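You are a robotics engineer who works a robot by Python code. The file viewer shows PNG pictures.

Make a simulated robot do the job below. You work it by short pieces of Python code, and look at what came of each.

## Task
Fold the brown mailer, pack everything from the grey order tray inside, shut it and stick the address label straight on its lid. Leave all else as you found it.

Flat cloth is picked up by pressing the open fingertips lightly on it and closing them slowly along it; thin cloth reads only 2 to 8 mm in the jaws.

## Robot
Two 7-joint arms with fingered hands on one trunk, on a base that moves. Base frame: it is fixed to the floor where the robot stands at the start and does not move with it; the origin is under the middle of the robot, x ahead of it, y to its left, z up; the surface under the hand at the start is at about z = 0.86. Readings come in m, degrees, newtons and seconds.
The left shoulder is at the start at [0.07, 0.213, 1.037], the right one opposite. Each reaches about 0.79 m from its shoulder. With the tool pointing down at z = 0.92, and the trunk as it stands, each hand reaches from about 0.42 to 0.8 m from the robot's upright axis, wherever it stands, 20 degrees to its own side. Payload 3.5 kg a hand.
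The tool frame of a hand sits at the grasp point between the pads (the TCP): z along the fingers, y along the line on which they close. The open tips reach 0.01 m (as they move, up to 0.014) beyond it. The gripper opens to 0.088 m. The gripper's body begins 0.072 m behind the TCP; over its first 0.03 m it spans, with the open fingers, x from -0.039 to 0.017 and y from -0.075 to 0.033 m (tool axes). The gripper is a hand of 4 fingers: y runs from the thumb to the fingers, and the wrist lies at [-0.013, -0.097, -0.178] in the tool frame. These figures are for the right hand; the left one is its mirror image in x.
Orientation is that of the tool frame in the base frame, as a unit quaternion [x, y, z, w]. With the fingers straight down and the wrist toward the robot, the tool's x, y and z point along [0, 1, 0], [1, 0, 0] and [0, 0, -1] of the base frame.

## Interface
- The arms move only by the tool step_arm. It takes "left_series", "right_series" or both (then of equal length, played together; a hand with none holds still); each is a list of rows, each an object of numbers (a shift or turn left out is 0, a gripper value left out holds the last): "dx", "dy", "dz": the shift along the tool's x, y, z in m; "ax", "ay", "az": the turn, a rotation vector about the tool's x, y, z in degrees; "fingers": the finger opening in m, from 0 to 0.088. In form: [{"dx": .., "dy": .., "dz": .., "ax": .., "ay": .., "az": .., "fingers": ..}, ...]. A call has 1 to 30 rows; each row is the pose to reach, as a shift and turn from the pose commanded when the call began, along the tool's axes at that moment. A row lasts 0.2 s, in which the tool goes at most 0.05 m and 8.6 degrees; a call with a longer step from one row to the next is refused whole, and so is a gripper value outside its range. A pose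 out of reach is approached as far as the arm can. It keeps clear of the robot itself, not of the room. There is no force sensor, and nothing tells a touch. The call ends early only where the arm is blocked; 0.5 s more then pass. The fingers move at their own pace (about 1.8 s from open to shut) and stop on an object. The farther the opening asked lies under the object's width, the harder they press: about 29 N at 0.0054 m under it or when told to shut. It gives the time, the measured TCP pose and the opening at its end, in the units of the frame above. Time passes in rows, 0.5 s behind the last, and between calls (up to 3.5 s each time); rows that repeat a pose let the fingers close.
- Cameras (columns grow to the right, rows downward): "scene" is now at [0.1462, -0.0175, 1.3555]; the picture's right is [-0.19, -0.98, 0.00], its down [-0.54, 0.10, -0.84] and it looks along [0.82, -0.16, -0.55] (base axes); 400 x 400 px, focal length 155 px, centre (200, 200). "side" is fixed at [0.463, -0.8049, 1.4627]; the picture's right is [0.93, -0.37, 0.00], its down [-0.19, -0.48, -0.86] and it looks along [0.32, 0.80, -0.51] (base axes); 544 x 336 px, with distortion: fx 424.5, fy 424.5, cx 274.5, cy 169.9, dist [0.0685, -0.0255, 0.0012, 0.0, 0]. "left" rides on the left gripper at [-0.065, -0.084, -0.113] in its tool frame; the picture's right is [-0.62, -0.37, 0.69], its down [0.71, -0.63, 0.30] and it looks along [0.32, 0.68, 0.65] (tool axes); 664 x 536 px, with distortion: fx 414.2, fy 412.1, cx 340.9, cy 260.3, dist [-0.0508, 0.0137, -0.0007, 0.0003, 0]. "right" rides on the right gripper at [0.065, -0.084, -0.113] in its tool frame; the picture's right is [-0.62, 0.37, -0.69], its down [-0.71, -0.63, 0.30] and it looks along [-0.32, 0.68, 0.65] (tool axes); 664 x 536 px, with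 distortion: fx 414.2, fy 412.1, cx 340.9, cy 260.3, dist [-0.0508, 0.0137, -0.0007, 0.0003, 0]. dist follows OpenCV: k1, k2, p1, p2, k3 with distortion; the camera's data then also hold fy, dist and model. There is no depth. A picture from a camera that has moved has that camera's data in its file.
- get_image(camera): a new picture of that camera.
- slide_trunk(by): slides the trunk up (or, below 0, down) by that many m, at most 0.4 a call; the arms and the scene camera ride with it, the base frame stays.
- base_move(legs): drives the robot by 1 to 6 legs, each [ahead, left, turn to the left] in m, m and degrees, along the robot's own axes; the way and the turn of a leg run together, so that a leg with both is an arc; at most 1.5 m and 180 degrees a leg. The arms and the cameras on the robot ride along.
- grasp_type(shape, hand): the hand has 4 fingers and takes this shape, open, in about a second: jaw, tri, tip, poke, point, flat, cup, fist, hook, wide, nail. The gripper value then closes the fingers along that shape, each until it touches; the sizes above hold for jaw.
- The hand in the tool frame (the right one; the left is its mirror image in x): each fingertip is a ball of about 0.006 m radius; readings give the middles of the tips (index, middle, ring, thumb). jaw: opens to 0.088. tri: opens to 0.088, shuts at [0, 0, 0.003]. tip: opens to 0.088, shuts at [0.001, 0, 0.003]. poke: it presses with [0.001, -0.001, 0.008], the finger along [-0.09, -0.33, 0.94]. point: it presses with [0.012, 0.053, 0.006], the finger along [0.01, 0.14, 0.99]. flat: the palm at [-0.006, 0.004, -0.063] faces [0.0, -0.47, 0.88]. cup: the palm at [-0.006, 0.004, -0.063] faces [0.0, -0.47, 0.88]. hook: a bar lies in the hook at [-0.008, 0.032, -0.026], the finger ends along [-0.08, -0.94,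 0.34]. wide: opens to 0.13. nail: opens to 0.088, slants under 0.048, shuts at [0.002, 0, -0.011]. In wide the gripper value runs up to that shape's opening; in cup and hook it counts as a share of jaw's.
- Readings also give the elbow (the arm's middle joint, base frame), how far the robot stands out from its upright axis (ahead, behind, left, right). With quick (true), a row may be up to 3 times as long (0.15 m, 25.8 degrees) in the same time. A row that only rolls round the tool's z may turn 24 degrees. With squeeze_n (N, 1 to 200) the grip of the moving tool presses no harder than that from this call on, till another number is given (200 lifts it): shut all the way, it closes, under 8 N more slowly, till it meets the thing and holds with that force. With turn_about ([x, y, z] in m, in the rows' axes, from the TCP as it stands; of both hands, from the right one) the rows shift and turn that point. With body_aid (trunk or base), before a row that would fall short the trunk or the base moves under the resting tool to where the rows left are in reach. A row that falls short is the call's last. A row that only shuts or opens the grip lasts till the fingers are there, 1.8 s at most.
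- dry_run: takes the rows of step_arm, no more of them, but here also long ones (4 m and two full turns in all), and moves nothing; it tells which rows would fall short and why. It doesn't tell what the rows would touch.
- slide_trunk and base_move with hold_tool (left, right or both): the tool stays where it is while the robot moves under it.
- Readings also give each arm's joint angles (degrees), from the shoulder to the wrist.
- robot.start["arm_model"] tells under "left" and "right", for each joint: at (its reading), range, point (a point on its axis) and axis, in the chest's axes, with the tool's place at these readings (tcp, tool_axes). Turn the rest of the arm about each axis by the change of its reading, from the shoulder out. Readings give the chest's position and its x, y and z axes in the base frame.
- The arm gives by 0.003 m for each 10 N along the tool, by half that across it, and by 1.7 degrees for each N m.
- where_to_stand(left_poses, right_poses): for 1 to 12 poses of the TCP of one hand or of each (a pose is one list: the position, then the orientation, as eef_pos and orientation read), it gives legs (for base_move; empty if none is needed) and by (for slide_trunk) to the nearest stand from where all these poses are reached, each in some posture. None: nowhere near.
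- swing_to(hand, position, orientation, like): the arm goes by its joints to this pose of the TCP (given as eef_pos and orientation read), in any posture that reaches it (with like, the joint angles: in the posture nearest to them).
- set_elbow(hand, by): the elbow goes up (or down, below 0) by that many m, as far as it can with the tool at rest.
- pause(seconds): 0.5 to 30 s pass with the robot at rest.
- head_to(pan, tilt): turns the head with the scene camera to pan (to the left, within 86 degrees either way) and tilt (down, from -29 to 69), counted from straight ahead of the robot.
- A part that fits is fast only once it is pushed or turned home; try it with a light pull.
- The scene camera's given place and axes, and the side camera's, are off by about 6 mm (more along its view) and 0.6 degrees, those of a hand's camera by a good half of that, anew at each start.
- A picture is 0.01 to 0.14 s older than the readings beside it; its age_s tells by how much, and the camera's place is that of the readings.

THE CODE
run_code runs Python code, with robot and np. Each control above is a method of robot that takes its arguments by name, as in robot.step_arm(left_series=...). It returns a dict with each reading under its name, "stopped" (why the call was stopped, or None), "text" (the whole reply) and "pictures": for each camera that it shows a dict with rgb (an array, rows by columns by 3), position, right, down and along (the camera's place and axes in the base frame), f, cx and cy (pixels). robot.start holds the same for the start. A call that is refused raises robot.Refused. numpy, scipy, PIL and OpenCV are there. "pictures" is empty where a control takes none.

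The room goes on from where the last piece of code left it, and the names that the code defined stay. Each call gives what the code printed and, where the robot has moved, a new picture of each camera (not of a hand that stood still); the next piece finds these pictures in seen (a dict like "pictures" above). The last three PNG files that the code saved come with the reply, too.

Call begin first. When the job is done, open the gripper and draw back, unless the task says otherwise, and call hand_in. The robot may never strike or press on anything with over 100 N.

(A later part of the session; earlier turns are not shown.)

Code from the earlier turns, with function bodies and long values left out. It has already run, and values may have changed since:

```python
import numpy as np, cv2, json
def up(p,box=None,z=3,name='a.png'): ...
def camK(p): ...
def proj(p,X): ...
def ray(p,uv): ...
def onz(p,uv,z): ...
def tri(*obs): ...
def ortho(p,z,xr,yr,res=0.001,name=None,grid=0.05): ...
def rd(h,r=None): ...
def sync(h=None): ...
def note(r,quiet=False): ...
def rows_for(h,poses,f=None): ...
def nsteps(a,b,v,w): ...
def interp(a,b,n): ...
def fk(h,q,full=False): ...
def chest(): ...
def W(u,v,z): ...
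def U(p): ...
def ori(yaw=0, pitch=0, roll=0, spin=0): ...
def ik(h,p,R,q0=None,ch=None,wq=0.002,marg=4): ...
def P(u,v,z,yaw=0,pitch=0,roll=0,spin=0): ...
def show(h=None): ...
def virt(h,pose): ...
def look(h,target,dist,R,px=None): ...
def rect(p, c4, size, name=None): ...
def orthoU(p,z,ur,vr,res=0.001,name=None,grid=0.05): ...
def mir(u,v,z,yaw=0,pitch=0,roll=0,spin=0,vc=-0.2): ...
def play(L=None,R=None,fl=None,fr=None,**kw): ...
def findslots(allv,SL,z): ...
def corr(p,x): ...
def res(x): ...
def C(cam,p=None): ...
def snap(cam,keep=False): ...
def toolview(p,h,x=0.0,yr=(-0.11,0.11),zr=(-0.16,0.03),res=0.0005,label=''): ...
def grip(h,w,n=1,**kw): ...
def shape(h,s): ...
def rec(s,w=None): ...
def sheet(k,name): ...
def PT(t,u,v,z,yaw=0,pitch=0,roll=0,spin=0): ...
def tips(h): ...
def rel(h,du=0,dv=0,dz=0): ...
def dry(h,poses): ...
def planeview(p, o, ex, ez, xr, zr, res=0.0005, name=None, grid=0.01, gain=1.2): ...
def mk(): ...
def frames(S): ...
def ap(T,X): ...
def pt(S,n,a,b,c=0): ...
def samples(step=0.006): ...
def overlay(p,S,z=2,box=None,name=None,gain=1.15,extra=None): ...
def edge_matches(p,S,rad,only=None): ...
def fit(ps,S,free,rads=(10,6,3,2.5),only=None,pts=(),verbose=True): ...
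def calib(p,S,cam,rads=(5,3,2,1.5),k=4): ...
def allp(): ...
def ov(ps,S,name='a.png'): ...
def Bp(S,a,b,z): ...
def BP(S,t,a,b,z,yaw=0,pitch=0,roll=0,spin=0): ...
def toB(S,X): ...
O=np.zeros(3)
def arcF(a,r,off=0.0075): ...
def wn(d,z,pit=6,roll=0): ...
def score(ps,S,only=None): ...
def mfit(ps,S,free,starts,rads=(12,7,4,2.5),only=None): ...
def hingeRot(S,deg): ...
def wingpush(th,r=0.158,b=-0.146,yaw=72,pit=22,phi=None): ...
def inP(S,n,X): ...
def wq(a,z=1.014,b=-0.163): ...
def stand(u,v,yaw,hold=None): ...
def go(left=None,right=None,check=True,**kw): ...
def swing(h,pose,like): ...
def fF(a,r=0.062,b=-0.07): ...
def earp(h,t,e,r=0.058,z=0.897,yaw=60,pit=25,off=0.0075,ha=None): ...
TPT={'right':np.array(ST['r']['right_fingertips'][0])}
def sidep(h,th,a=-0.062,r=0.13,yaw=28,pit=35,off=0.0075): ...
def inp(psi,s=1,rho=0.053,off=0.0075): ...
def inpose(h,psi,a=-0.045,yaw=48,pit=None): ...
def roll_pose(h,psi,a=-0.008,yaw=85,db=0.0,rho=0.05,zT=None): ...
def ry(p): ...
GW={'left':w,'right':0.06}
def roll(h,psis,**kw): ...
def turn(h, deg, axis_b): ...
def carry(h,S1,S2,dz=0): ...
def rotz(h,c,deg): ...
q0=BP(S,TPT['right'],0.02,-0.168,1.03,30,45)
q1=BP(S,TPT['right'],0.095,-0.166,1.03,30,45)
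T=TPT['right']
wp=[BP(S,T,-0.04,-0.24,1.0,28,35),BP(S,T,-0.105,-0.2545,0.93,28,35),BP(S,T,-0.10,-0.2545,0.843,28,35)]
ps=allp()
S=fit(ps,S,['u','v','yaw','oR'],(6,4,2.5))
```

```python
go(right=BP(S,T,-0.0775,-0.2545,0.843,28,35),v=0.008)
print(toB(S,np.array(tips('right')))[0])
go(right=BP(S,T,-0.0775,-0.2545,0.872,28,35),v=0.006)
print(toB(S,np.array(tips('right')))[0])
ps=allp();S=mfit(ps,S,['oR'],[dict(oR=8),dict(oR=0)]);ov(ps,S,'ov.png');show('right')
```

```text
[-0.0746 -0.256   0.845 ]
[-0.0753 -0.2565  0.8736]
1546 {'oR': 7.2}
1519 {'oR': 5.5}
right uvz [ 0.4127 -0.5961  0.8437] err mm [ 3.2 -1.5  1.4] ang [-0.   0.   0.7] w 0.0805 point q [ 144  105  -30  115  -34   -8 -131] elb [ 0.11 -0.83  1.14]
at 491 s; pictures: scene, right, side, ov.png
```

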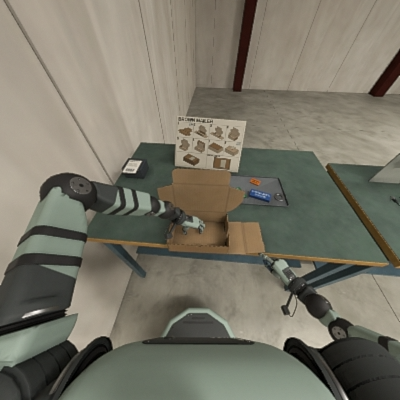

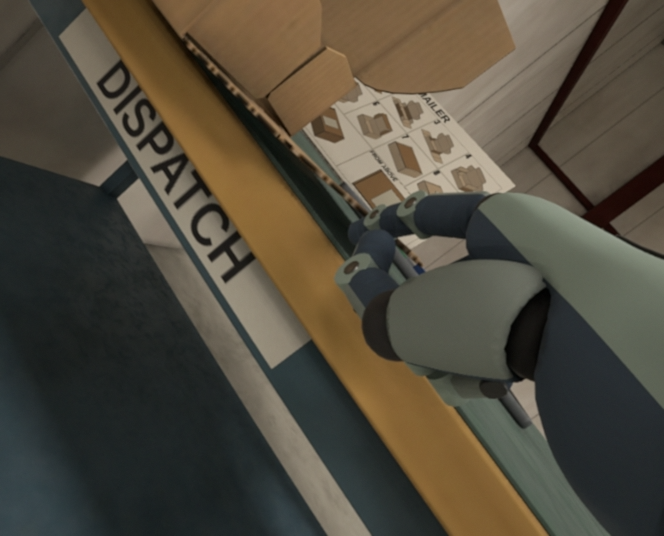

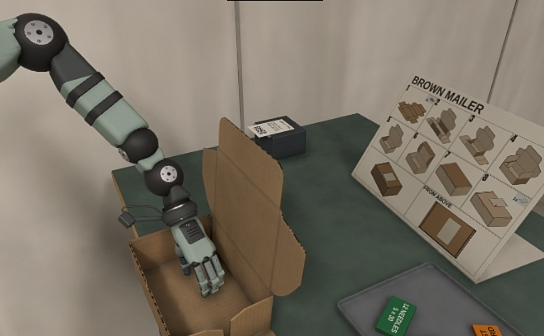

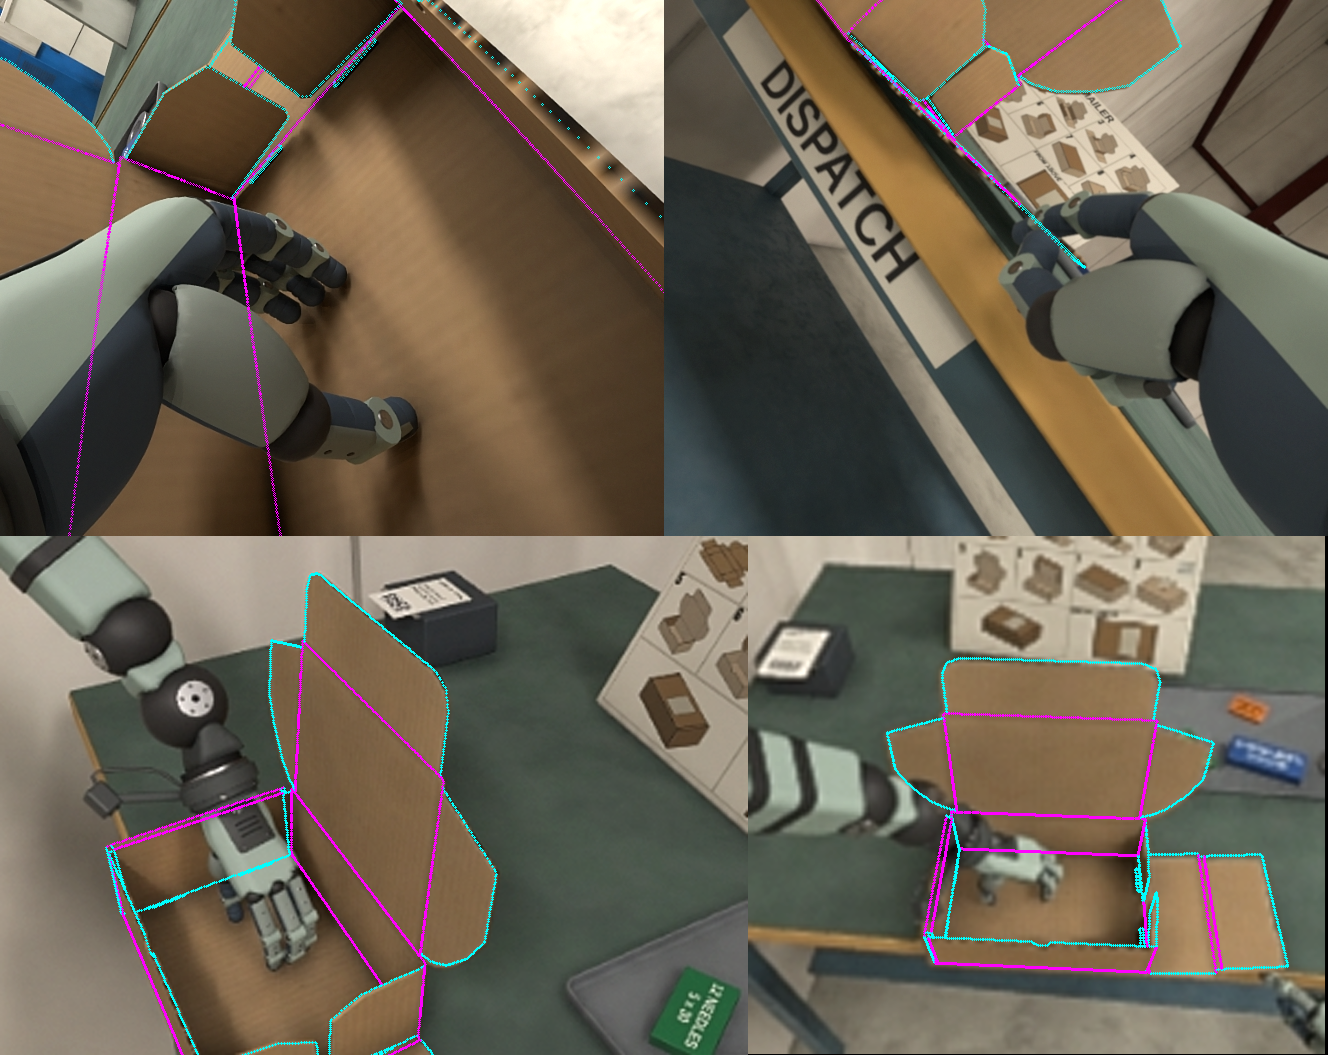

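```python
wp=[sidep('right',th,a) for th,a in [(9,-0.072),(12,-0.069),(20,-0.066),(32,-0.063),(45,-0.061)]]
go(right=wp,v=0.008)
print(toB(S,np.array(tips('right')))[0]);show('right');show('left')
ps=allp();S=mfit(ps,S,['oR','sR','iR'],[dict(oR=42,sR=3,iR=3),dict(oR=35,sR=8,iR=8)]);ov(ps,S,'ov.png')
```

```text
[-0.0583 -0.2239  0.9465]
right uvz [ 0.4283 -0.5637  0.9163] err mm [ 3.4 -2.3 -1.7] ang [ 0.2 -0.   0.1] w 0.0001 point q [ 140   92  -26  131  -40    6 -129] elb [ 0.15 -0.83  1.19]
left uvz [ 0.5207 -0.272   0.8715] err mm [ 1.3 -4.   5.5] ang [-0.1 -0.3 -0.4] w 0.0544 jaw q [104  15  32  90  -3 -14 -87] elb [ 0.37 -0.04  1.27]
1382 {'oR': 37.6, 'sR': 0.2, 'iR': 18.5}
1379 {'oR': 37.8, 'sR': -2.6, 'iR': 21.1}
at 494 s; pictures: scene, right, side, ov.png
```

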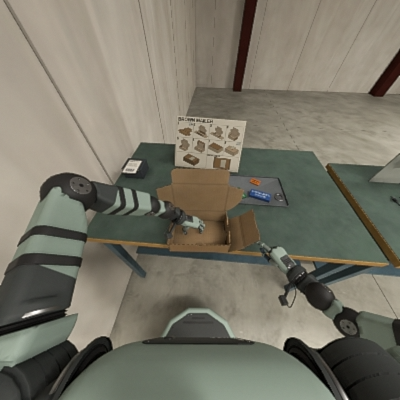

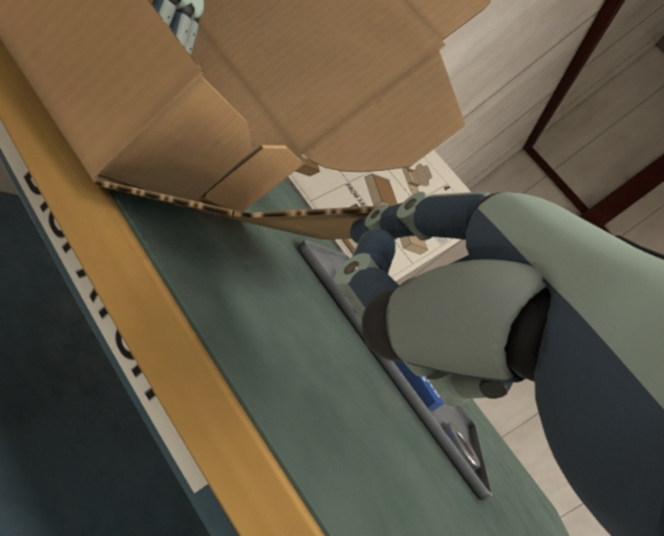

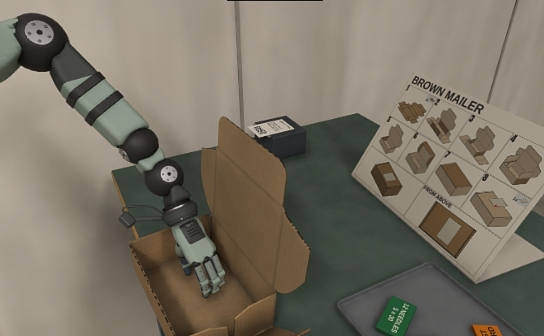

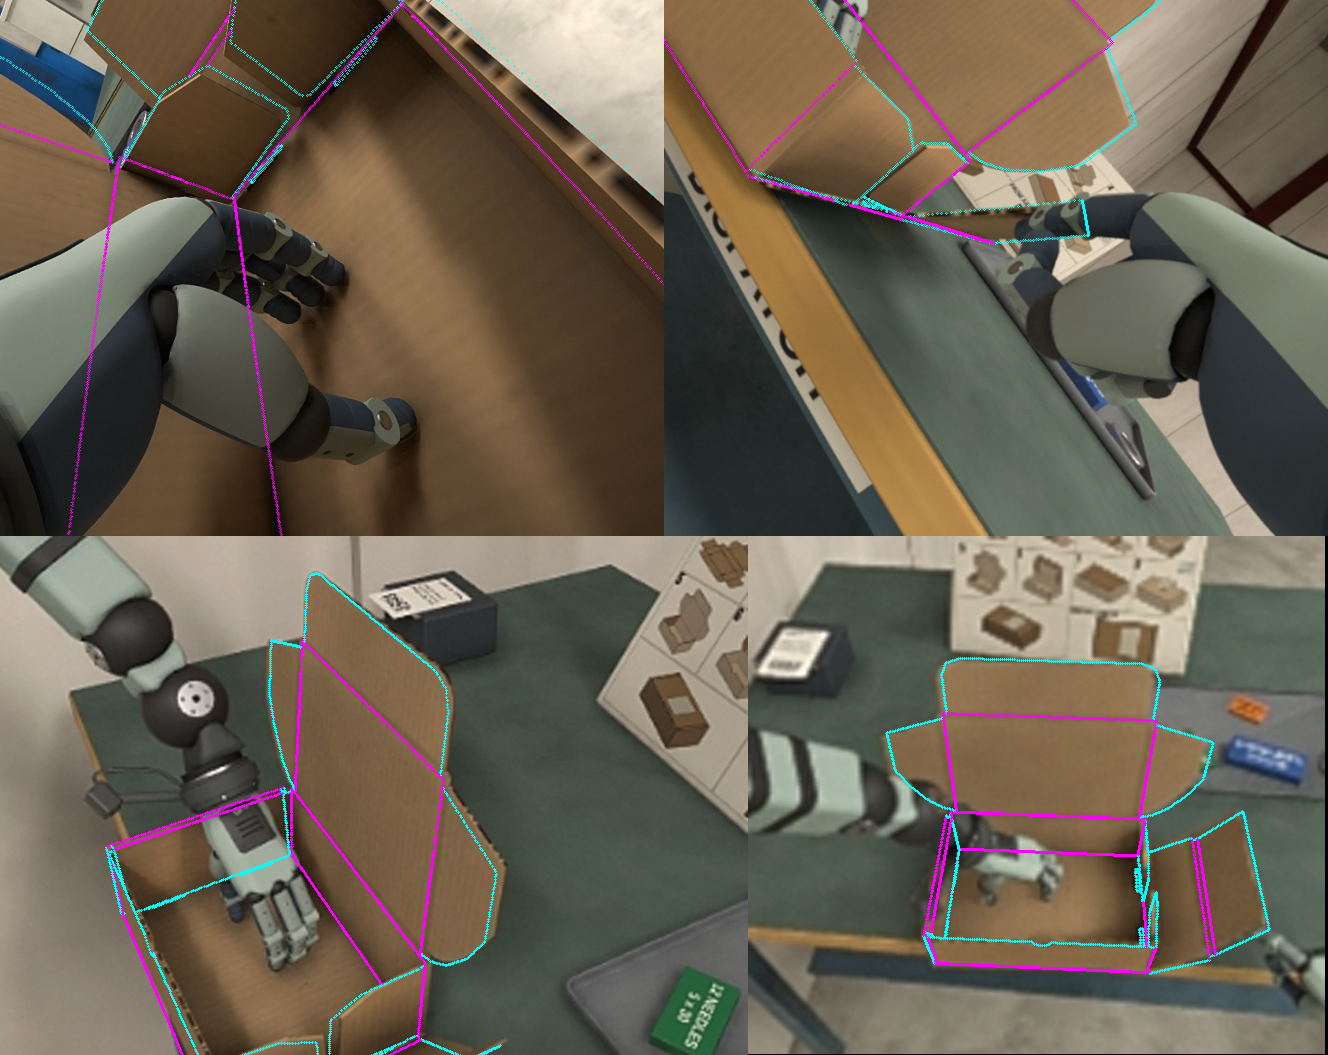

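```python
S=fit(ps,dict(S,sR=9,iR=9),['u','v','yaw','oR','iR'],(8,5,3,2.5))
go(left=rel('left',dz=-0.002),v=0.004)
ths=[55,65,75,85,93]
wp=[sidep('right',th,-0.055,yaw=np.interp(th,[55,93],[28,44]),pit=np.interp(th,[55,93],[30,20])) for th in ths]
dry('right',wp+[inpose('right',p,a=-0.048) for p in (20,45,70,95)])
```

```text
{'u': 0.5128, 'v': -0.305, 'yaw': 3.4, 'oR': 37.0, 'iR': 10.8} n 1545 med 0.7
every row is in reach
right fingertips at the last pose, as now bent (base frame): [[0.512, -0.323, 0.944], [0.494, -0.387, 0.985], [0.504, -0.397, 0.99], [0.493, -0.346, 0.963]]
at 495 s; pictures: scene, side
```

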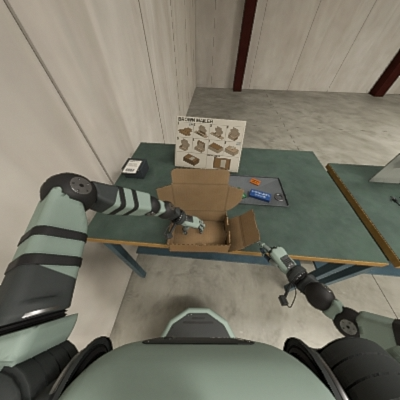

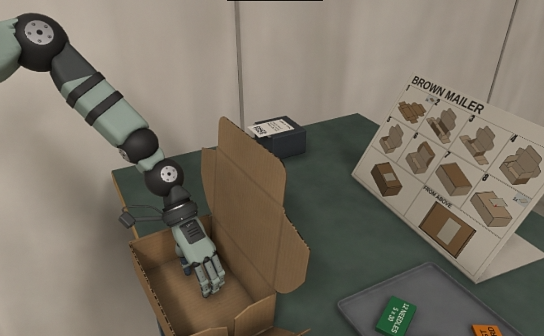

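```python
go(right=wp[:4],v=0.008,w=3)
print(toB(S,np.array(tips('right')))[0]);show('right');show('left')
ps=allp();S=mfit(ps,S,['u','v','yaw','oR','iR'],[dict(oR=75,sR=12,iR=12),dict(oR=70,sR=15,iR=20)]);ov(ps,S,'ov.png')
```

```text
[-0.0518 -0.1454  0.9938]
right uvz [ 0.4418 -0.4955  0.9732] err mm [ 2.1 -1.   2.5] ang [0.1 0.2 0. ] w 0.0001 point q [ 142   70   -4  140  -16   17 -103] elb [ 0.23 -0.81  1.29]
left uvz [ 0.5207 -0.2723  0.8714] err mm [ 1.3 -4.3  7.4] ang [-0.1 -0.3 -0.4] w 0.0544 jaw q [104  15  32  90  -3 -14 -87] elb [ 0.37 -0.04  1.28]
1438 {'u': 0.5129, 'v': -0.3053, 'yaw': 3.5, 'oR': 69.9, 'iR': 21.1}
1437 {'u': 0.5129, 'v': -0.3053, 'yaw': 3.5, 'oR': 68.9, 'iR': 20.0}
at 498 s; pictures: scene, right, side, ov.png
```

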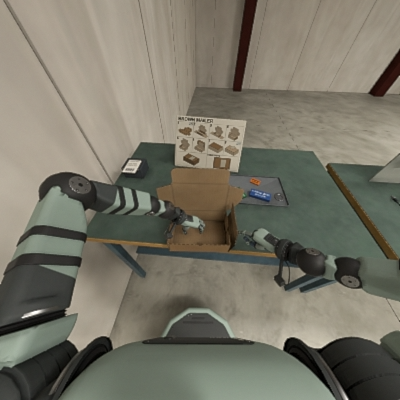

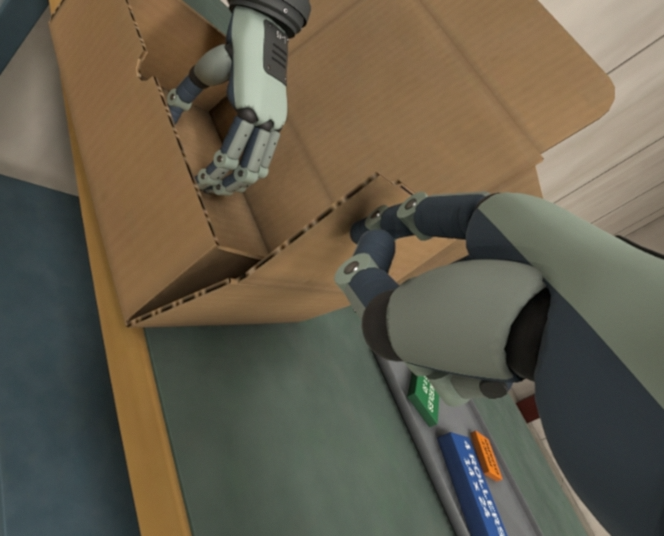

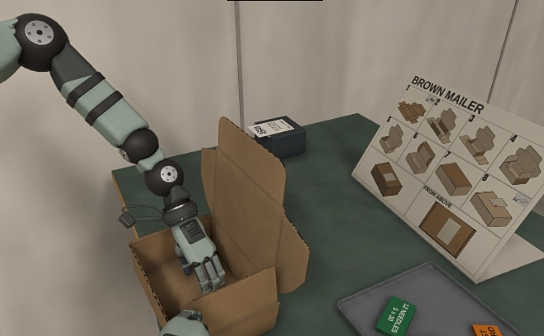

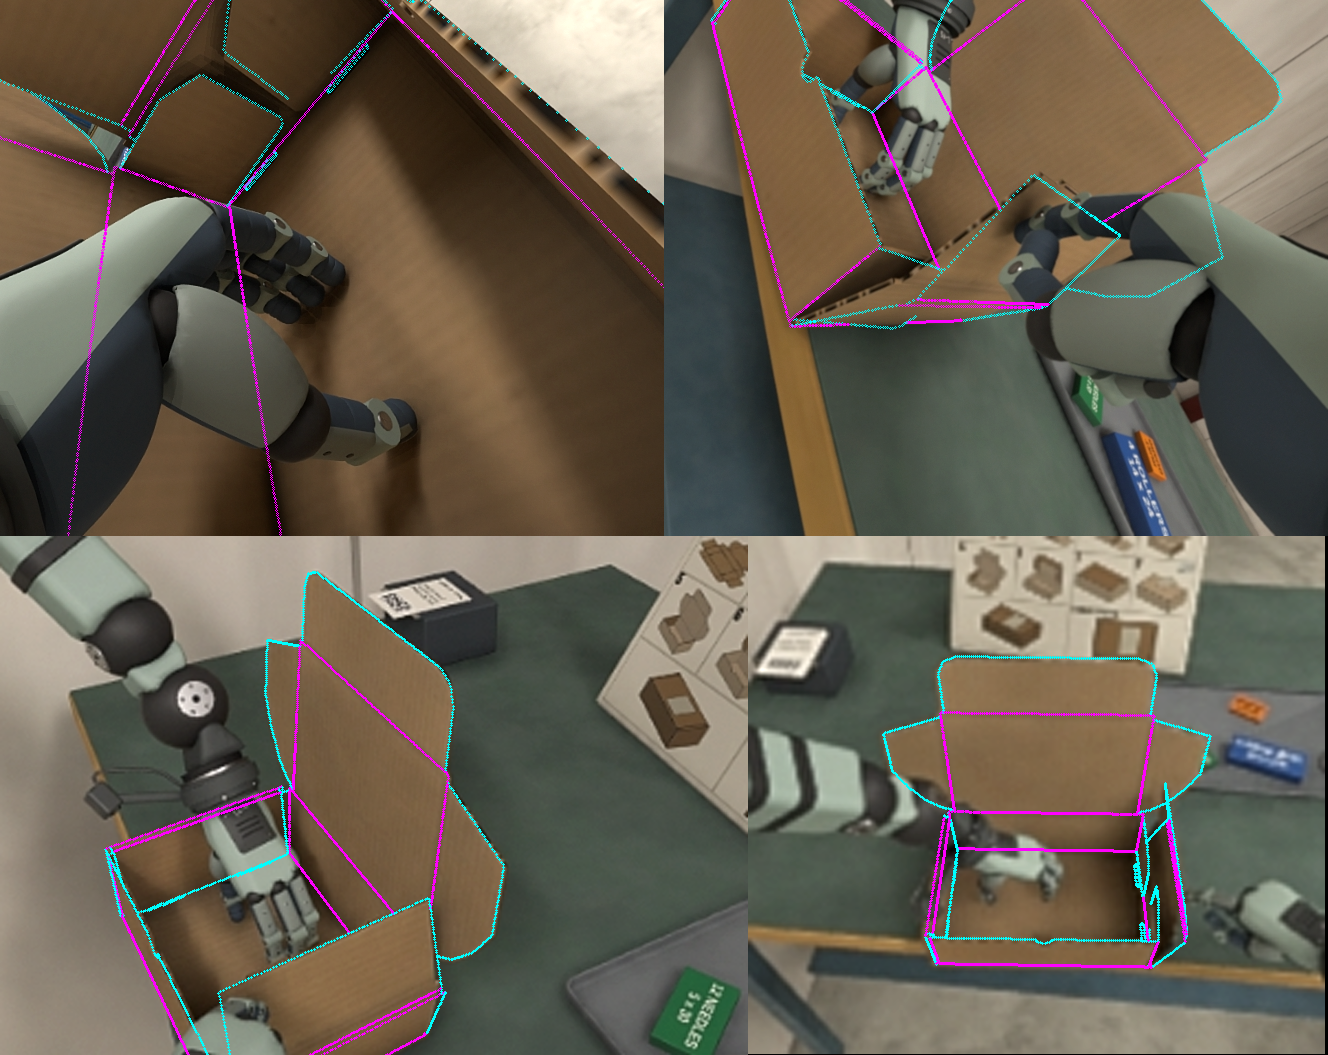

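```python
go(right=[wp[4]]+[inpose('right',p,a=-0.048) for p in (20,35,50,65,80,95)],v=0.008,w=3)
print(toB(S,np.array(tips('right')))[0]);show('right');show('left')
ps=allp();S=mfit(ps,S,['u','v','yaw','oR','sR','iR'],[dict(oR=88,sR=48,iR=48),dict(oR=88,sR=60,iR=35)]);ov(ps,S,'ov.png')
```

```text
[-0.0453 -0.0693  0.9477]
right uvz [ 0.4474 -0.4268  0.9395] err mm [ 1.1 -0.8  1.9] ang [ 0.4 -0.1  0.2] w 0.0001 point q [125  39  18 133  -6  23 -76] elb [ 0.34 -0.7   1.34]
left uvz [ 0.5206 -0.2722  0.8714] err mm [ 1.2 -4.2  7.4] ang [-0.1 -0.3 -0.4] w 0.055 jaw q [104  15  32  90  -3 -14 -87] elb [ 0.37 -0.04  1.27]
1232 {'u': 0.5126, 'v': -0.3059, 'yaw': 3.6, 'oR': 90.1, 'sR': 75.5, 'iR': 11.9}
1231 {'u': 0.5126, 'v': -0.3059, 'yaw': 3.6, 'oR': 90.1, 'sR': 75.5, 'iR': 11.9}
at 501 s; pictures: scene, right, side, ov.png
```

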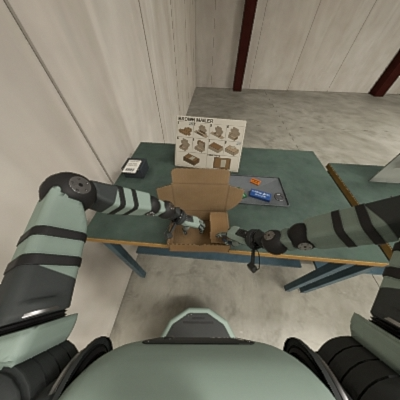

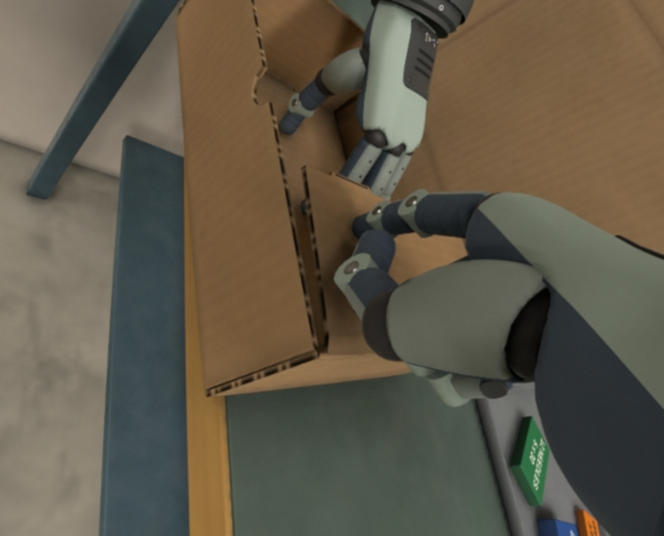

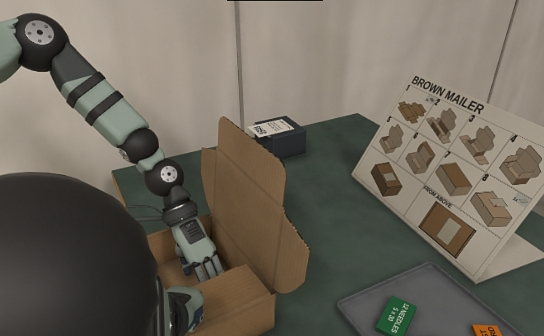

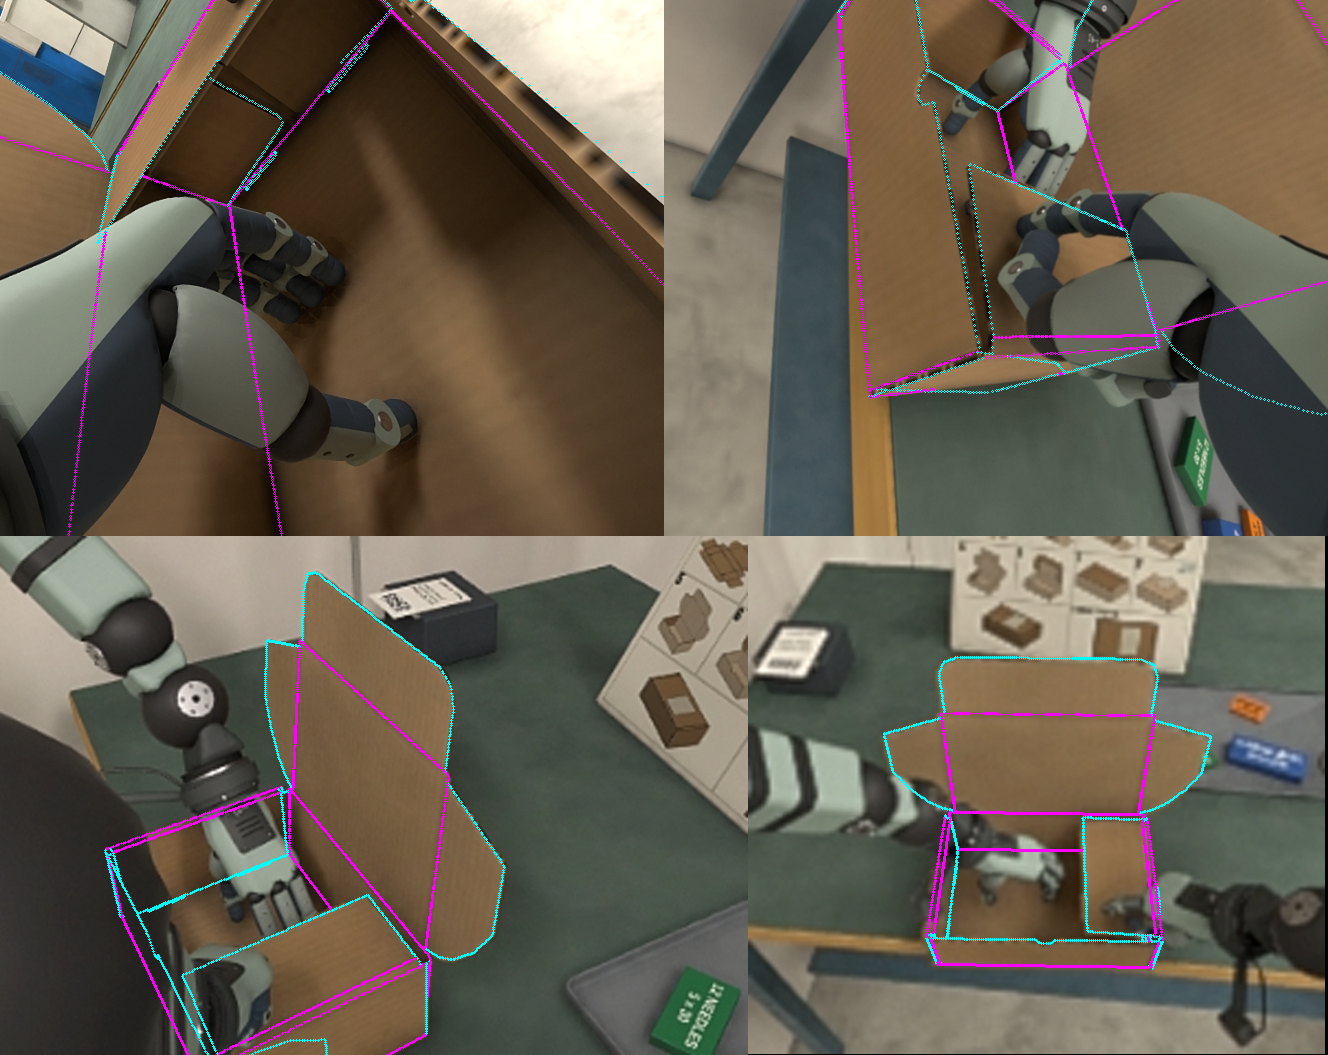

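```python
go(right=[inpose('right',70,a=-0.048),inpose('right',45,a=-0.048),BP(S,T,-0.05,-0.15,1.0,48,15),BP(S,T,-0.05,-0.20,1.03,50,15)],v=0.015)
shape('right','jaw')
ps=allp();S=mfit(ps,S,['u','v','yaw','oR','sR','iR'],[dict(oR=62,sR=55,iR=20),dict(oR=65,sR=40,iR=35)]);ov(ps,S,'ov.png')
q,w,pit=roll_pose('right',50,yaw=76,db=0.075);print(U(q[0]),w,pit)
dry('right',[q,roll_pose('right',50,yaw=76)[0]]+[roll_pose('right',p,yaw=ry(p))[0] for p in (70,90,120,150,180)])
```

```text
1488 {'u': 0.5129, 'v': -0.3055, 'yaw': 3.4, 'oR': 61.0, 'sR': -6.2, 'iR': 81.6}
1487 {'u': 0.5129, 'v': -0.3054, 'yaw': 3.4, 'oR': 61.0, 'sR': -6.3, 'iR': 82.1}
[ 0.5154 -0.4932  0.9481] 0.06457485756445436 55.00659324509101
every row is in reach
right fingertips at the last pose, as now bent (base frame): [[0.548, -0.319, 0.887], [0.562, -0.321, 0.885], [0.577, -0.315, 0.888], [0.564, -0.415, 0.889]]
at 506 s; pictures: scene, right, side, ov.png
```

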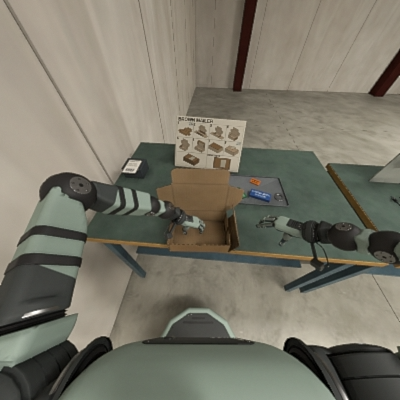

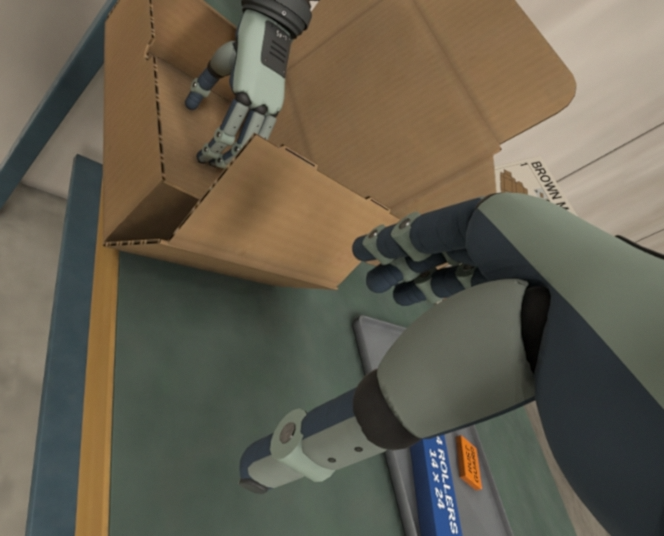

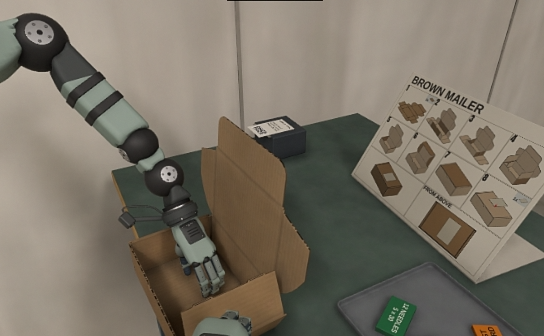

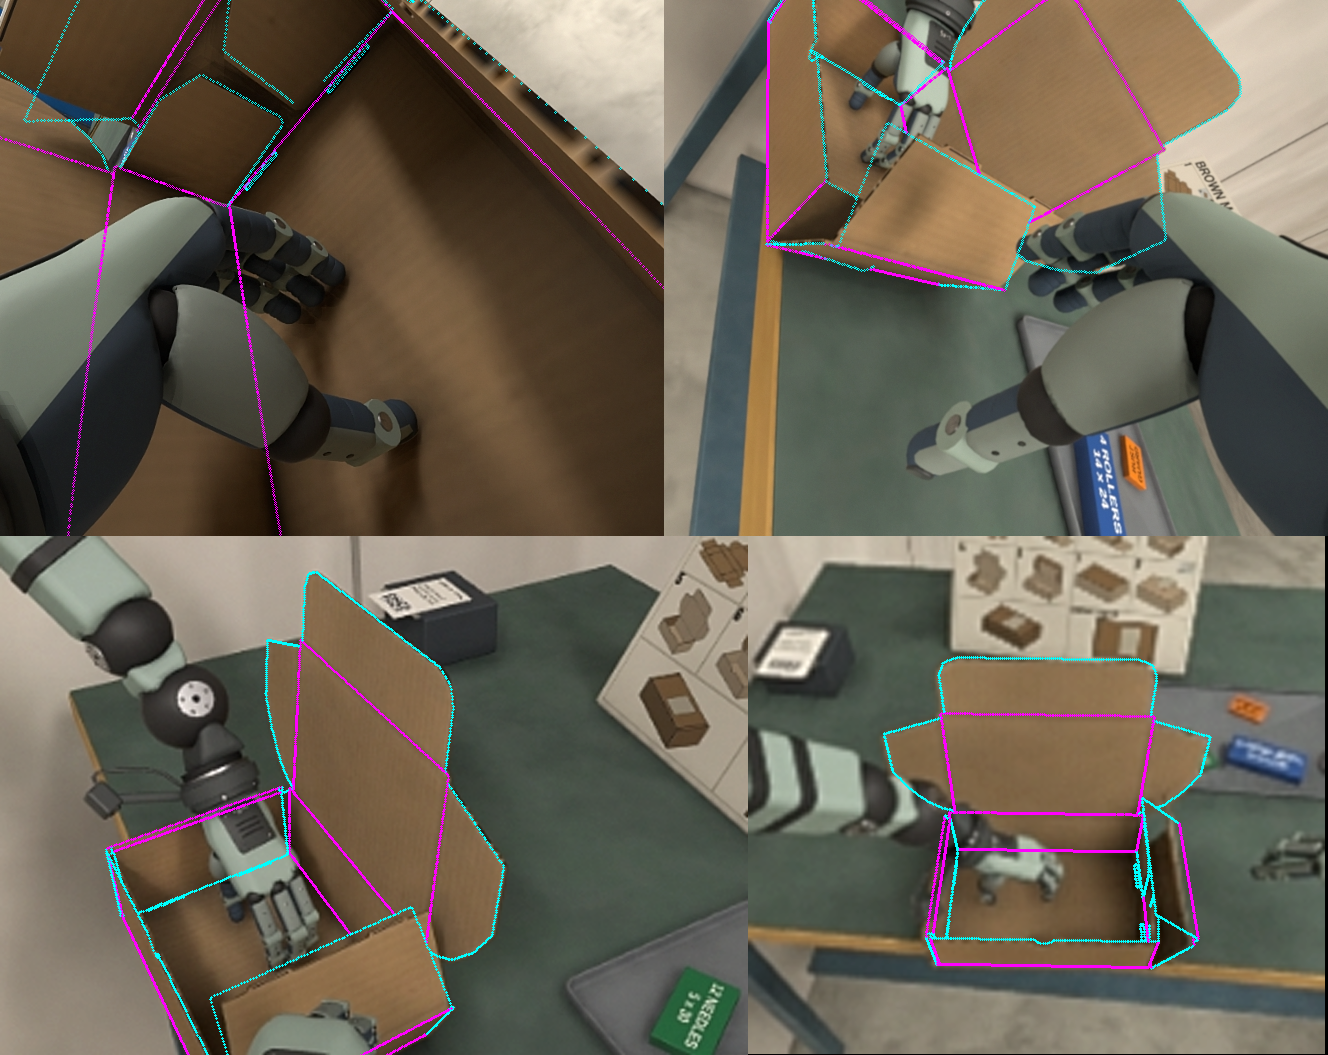

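```python
S.update(oR=61,sR=25,iR=25)
grip('right',w)
go(right=[BP(S,O,-0.02,-0.25,1.0,66,40),q])
go(right=roll_pose('right',50,yaw=76)[0],v=0.01)
GW['right']=w
print(toB(S,np.array(tips('right'))))
roll('right',list(np.arange(54,127,4)))
print(toB(S,np.array(tips('right'))));show('right');show('left')
ps=allp();S=mfit(ps,S,['u','v','yaw','oR','sR','iR'],[dict(oR=89,sR=80,iR=45),dict(oR=89,sR=65,iR=55)]);ov(ps,S,'ov.png')
```

```text
[[-0.005  -0.0898  0.9792]
 [ 0.0075 -0.093   0.9791]
 [ 0.0211 -0.0969  0.9817]
 [-0.0111 -0.1332  0.9163]]
[[-0.0085 -0.0737  0.916 ]
 [ 0.0047 -0.0744  0.9151]
 [ 0.019  -0.0766  0.9182]
 [-0.0077 -0.1354  0.9028]]
right uvz [ 0.5135 -0.4105  0.9122] err mm [ 2.6 -1.3  1.5] ang [0.2 0.2 0.2] w 0.0489 jaw q [110  30  20  96 -21 -25 -97] elb [ 0.38 -0.66  1.3 ]
left uvz [ 0.5204 -0.2722  0.8714] err mm [ 1.  -4.2  7.4] ang [-0.1 -0.3 -0.4] w 0.0553 jaw q [104  14  32  90  -3 -14 -87] elb [ 0.38 -0.04  1.28]
1031 {'u': 0.5114, 'v': -0.3046, 'yaw': 3.3, 'oR': 91.2, 'sR': 83.4, 'iR': 40.2}
1038 {'u': 0.5114, 'v': -0.3045, 'yaw': 3.3, 'oR': 91.5, 'sR': 81.5, 'iR': 41.9}
at 515 s; pictures: scene, right, side, ov.png
```

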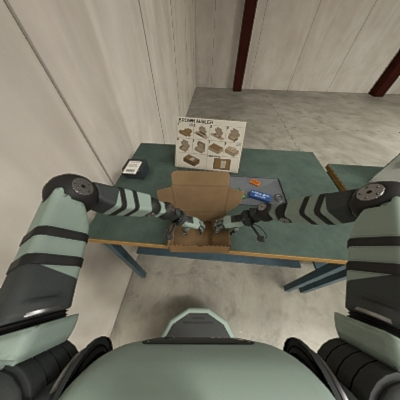

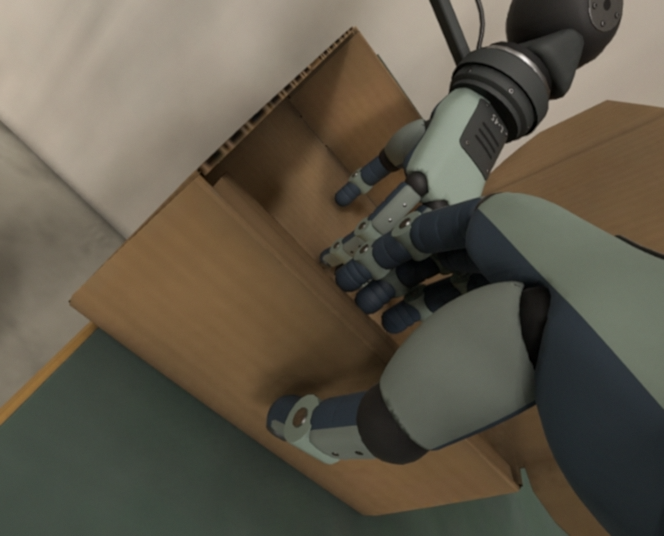

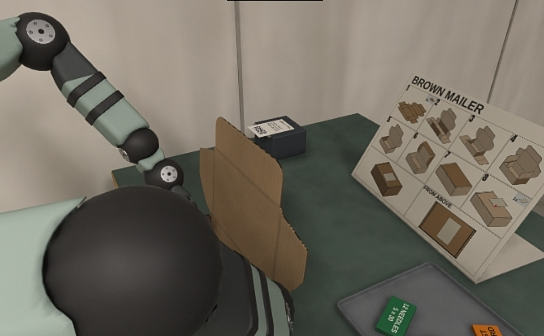

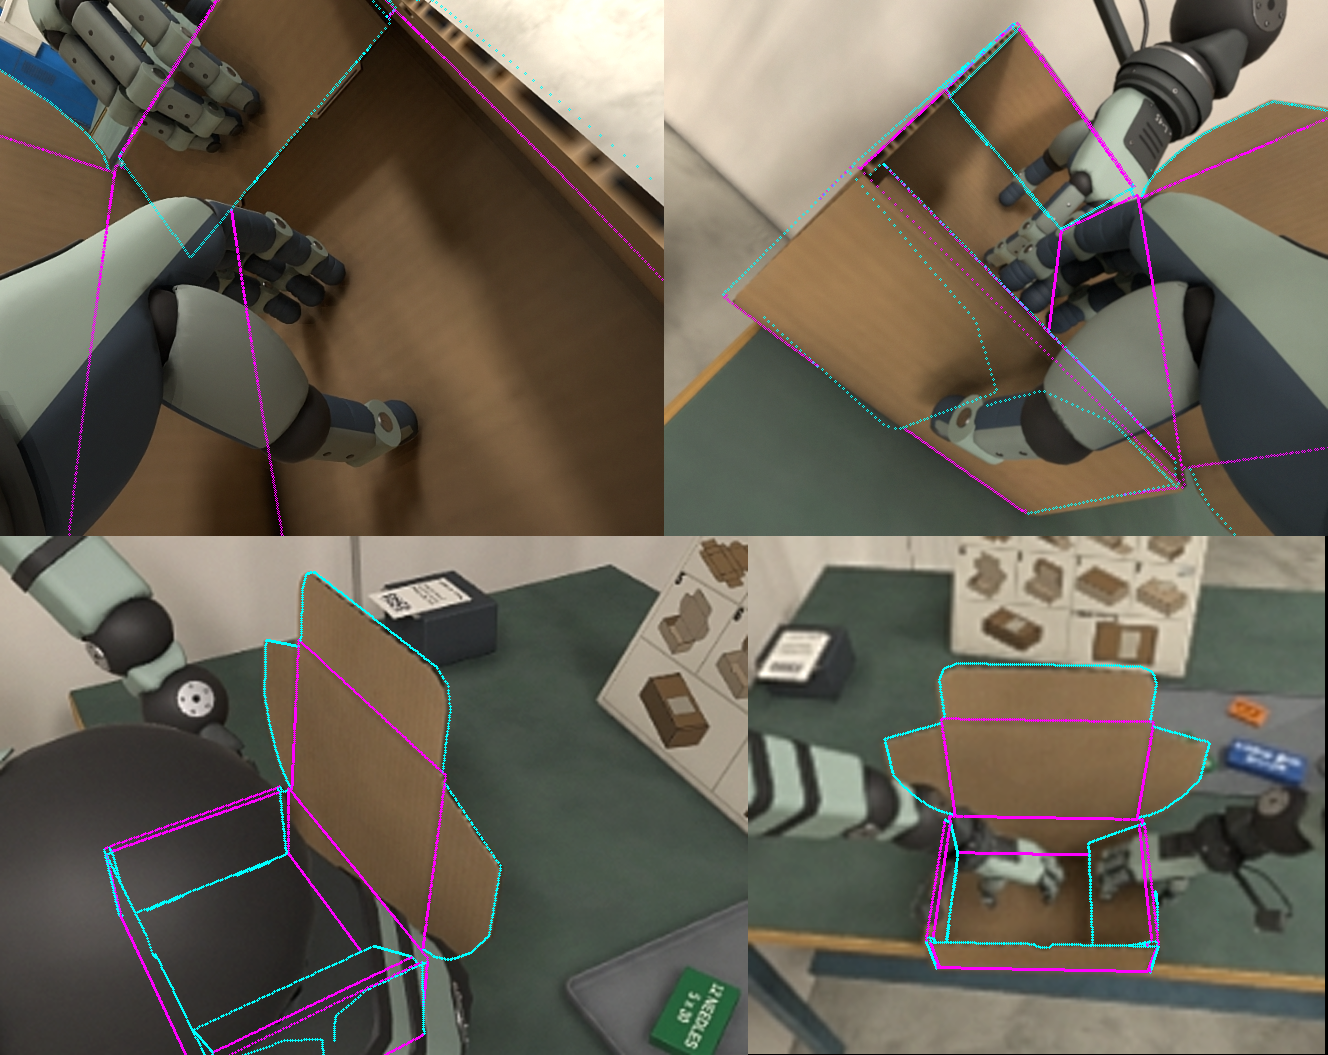

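```python
roll('right',list(np.arange(130,155,4)))
print(toB(S,np.array(tips('right'))));show('right')
for p in (154,162,170,180):
    q,w,pit=roll_pose('right',p,yaw=87);print(p,toB(S,U(q[0])),w,pit)
roll('right',[158,162],zT=0.893)
print(toB(S,np.array(tips('right'))));show('right');show('left')
ps=allp();S=mfit(ps,S,['u','v','yaw','oR','sR','iR'],[dict(oR=89,sR=90,iR=70),dict(oR=89,sR=80,iR=75)]);ov(ps,S,'ov.png')
```

```text
[[-0.01   -0.0949  0.8956]
 [ 0.0042 -0.0944  0.8961]
 [ 0.019  -0.0918  0.8994]
 [-0.0062 -0.1298  0.8953]]
right uvz [ 0.5121 -0.4177  0.8978] err mm [ 2.4 -2.4  1.3] ang [-0.2  0.   0.2] w 0.0272 jaw q [112  24  18  97 -15 -23 -95] elb [ 0.39 -0.64  1.31]
154 [-0.008  -0.1104  0.8965] 0.030617459831912577 3.4982131274392105
162 [-0.008  -0.1134  0.8934] 0.02447448690589246 2.3616465282476855
170 [-0.008  -0.1166  0.8915] 0.017912511928152006 0.05218448697130351
180 [-0.008  -0.1208  0.8897] 0.00933509066681431 -1.3428821659535355
[[-0.009  -0.0977  0.8941]
 [ 0.0054 -0.096   0.8942]
 [ 0.0183 -0.095   0.8981]
 [-0.0057 -0.1295  0.8965]]
right uvz [ 0.5126 -0.4195  0.8977] err mm [ 2.7 -1.6  2.6] ang [ 0.3 -0.2  0.1] w 0.0245 jaw q [114  20  17  98 -11 -21 -93] elb [ 0.39 -0.62  1.33]
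left uvz [ 0.5204 -0.272   0.8714] err mm [ 1.  -4.   7.4] ang [-0.1 -0.3 -0.4] w 0.0554 jaw q [104  14  32  90  -3 -14 -87] elb [ 0.38 -0.04  1.28]
1060 {'u': 0.5108, 'v': -0.306, 'yaw': 3.2, 'oR': 91.5, 'sR': 104.7, 'iR': 43.4}
1061 {'u': 0.5108, 'v': -0.306, 'yaw': 3.2, 'oR': 91.4, 'sR': 104.6, 'iR': 43.3}
at 518 s; pictures: scene, right, side, ov.png
```

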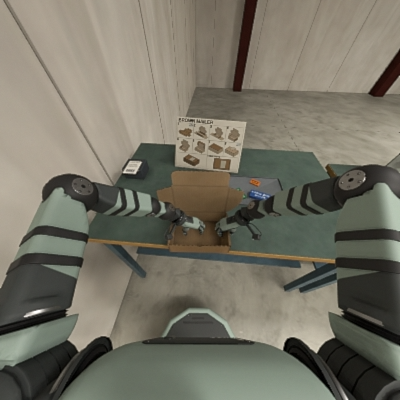

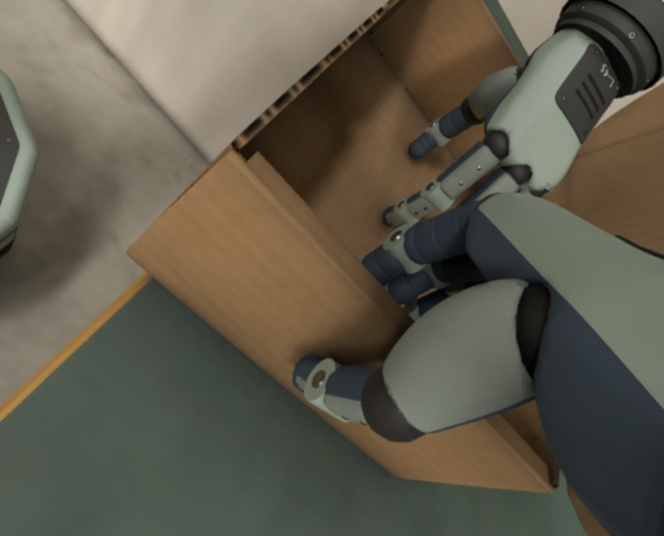

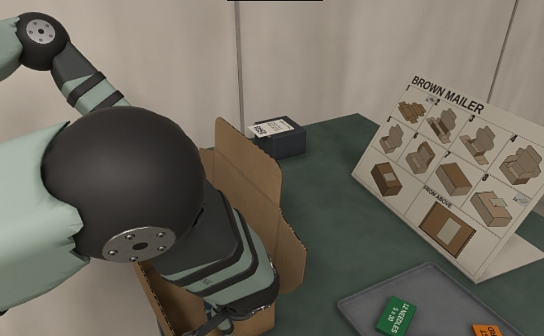

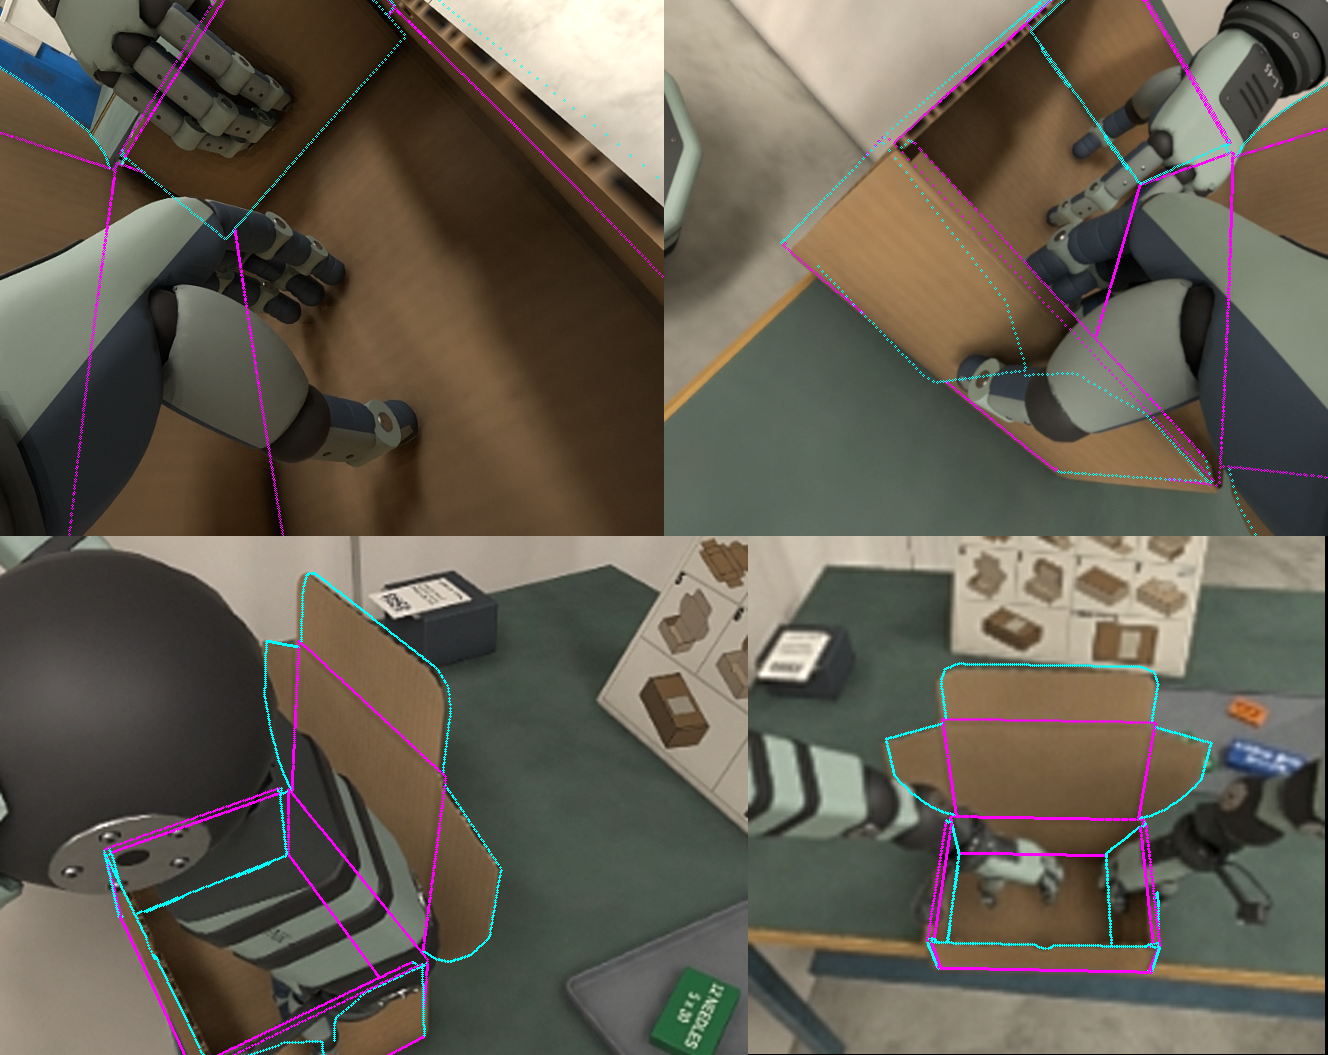

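```python
L=[BP(S,O,-0.010,b,0.897,87,p) for b,p in [(-0.115,2),(-0.117,1),(-0.119,0),(-0.120,0)]]
play(None,L,fr=[0.019,0.015,0.011,0.006])
print(toB(S,np.array(tips('right'))));show('right')
grip('right',0.0,squeeze_n=200)
note(robot.pause(seconds=1))
print(toB(S,np.array(tips('right'))));show('right')
ps=allp();S=mfit(ps,S,['u','v','yaw','oR'],[dict(oR=89,sR=92,iR=88)]);ov(ps,S,'ov.png')
```

```text
[[-0.0102 -0.0984  0.8952]
 [ 0.0047 -0.0985  0.8957]
 [ 0.0179 -0.0988  0.8993]
 [-0.0062 -0.1292  0.8978]]
right uvz [ 0.512  -0.4228  0.8985] err mm [4.5 3.6 1.5] ang [ 0.4 -0.4  0.2] w 0.0221 jaw q [114  23  17  98 -13 -21 -95] elb [ 0.39 -0.63  1.31]
[[-0.0132 -0.1131  0.8943]
 [ 0.0028 -0.1135  0.8946]
 [ 0.016  -0.1119  0.8974]
 [-0.0083 -0.1291  0.8968]]
right uvz [ 0.5101 -0.4291  0.8965] err mm [ 2.6 -2.7 -0.5] ang [ 0.3 -0.2  0.2] w 0.0108 jaw q [114  23  17  98 -13 -22 -95] elb [ 0.39 -0.63  1.32]
988 {'u': 0.5083, 'v': -0.307, 'yaw': 3.2, 'oR': 92.8}
at 521 s; pictures: scene, right, side, ov.png
```

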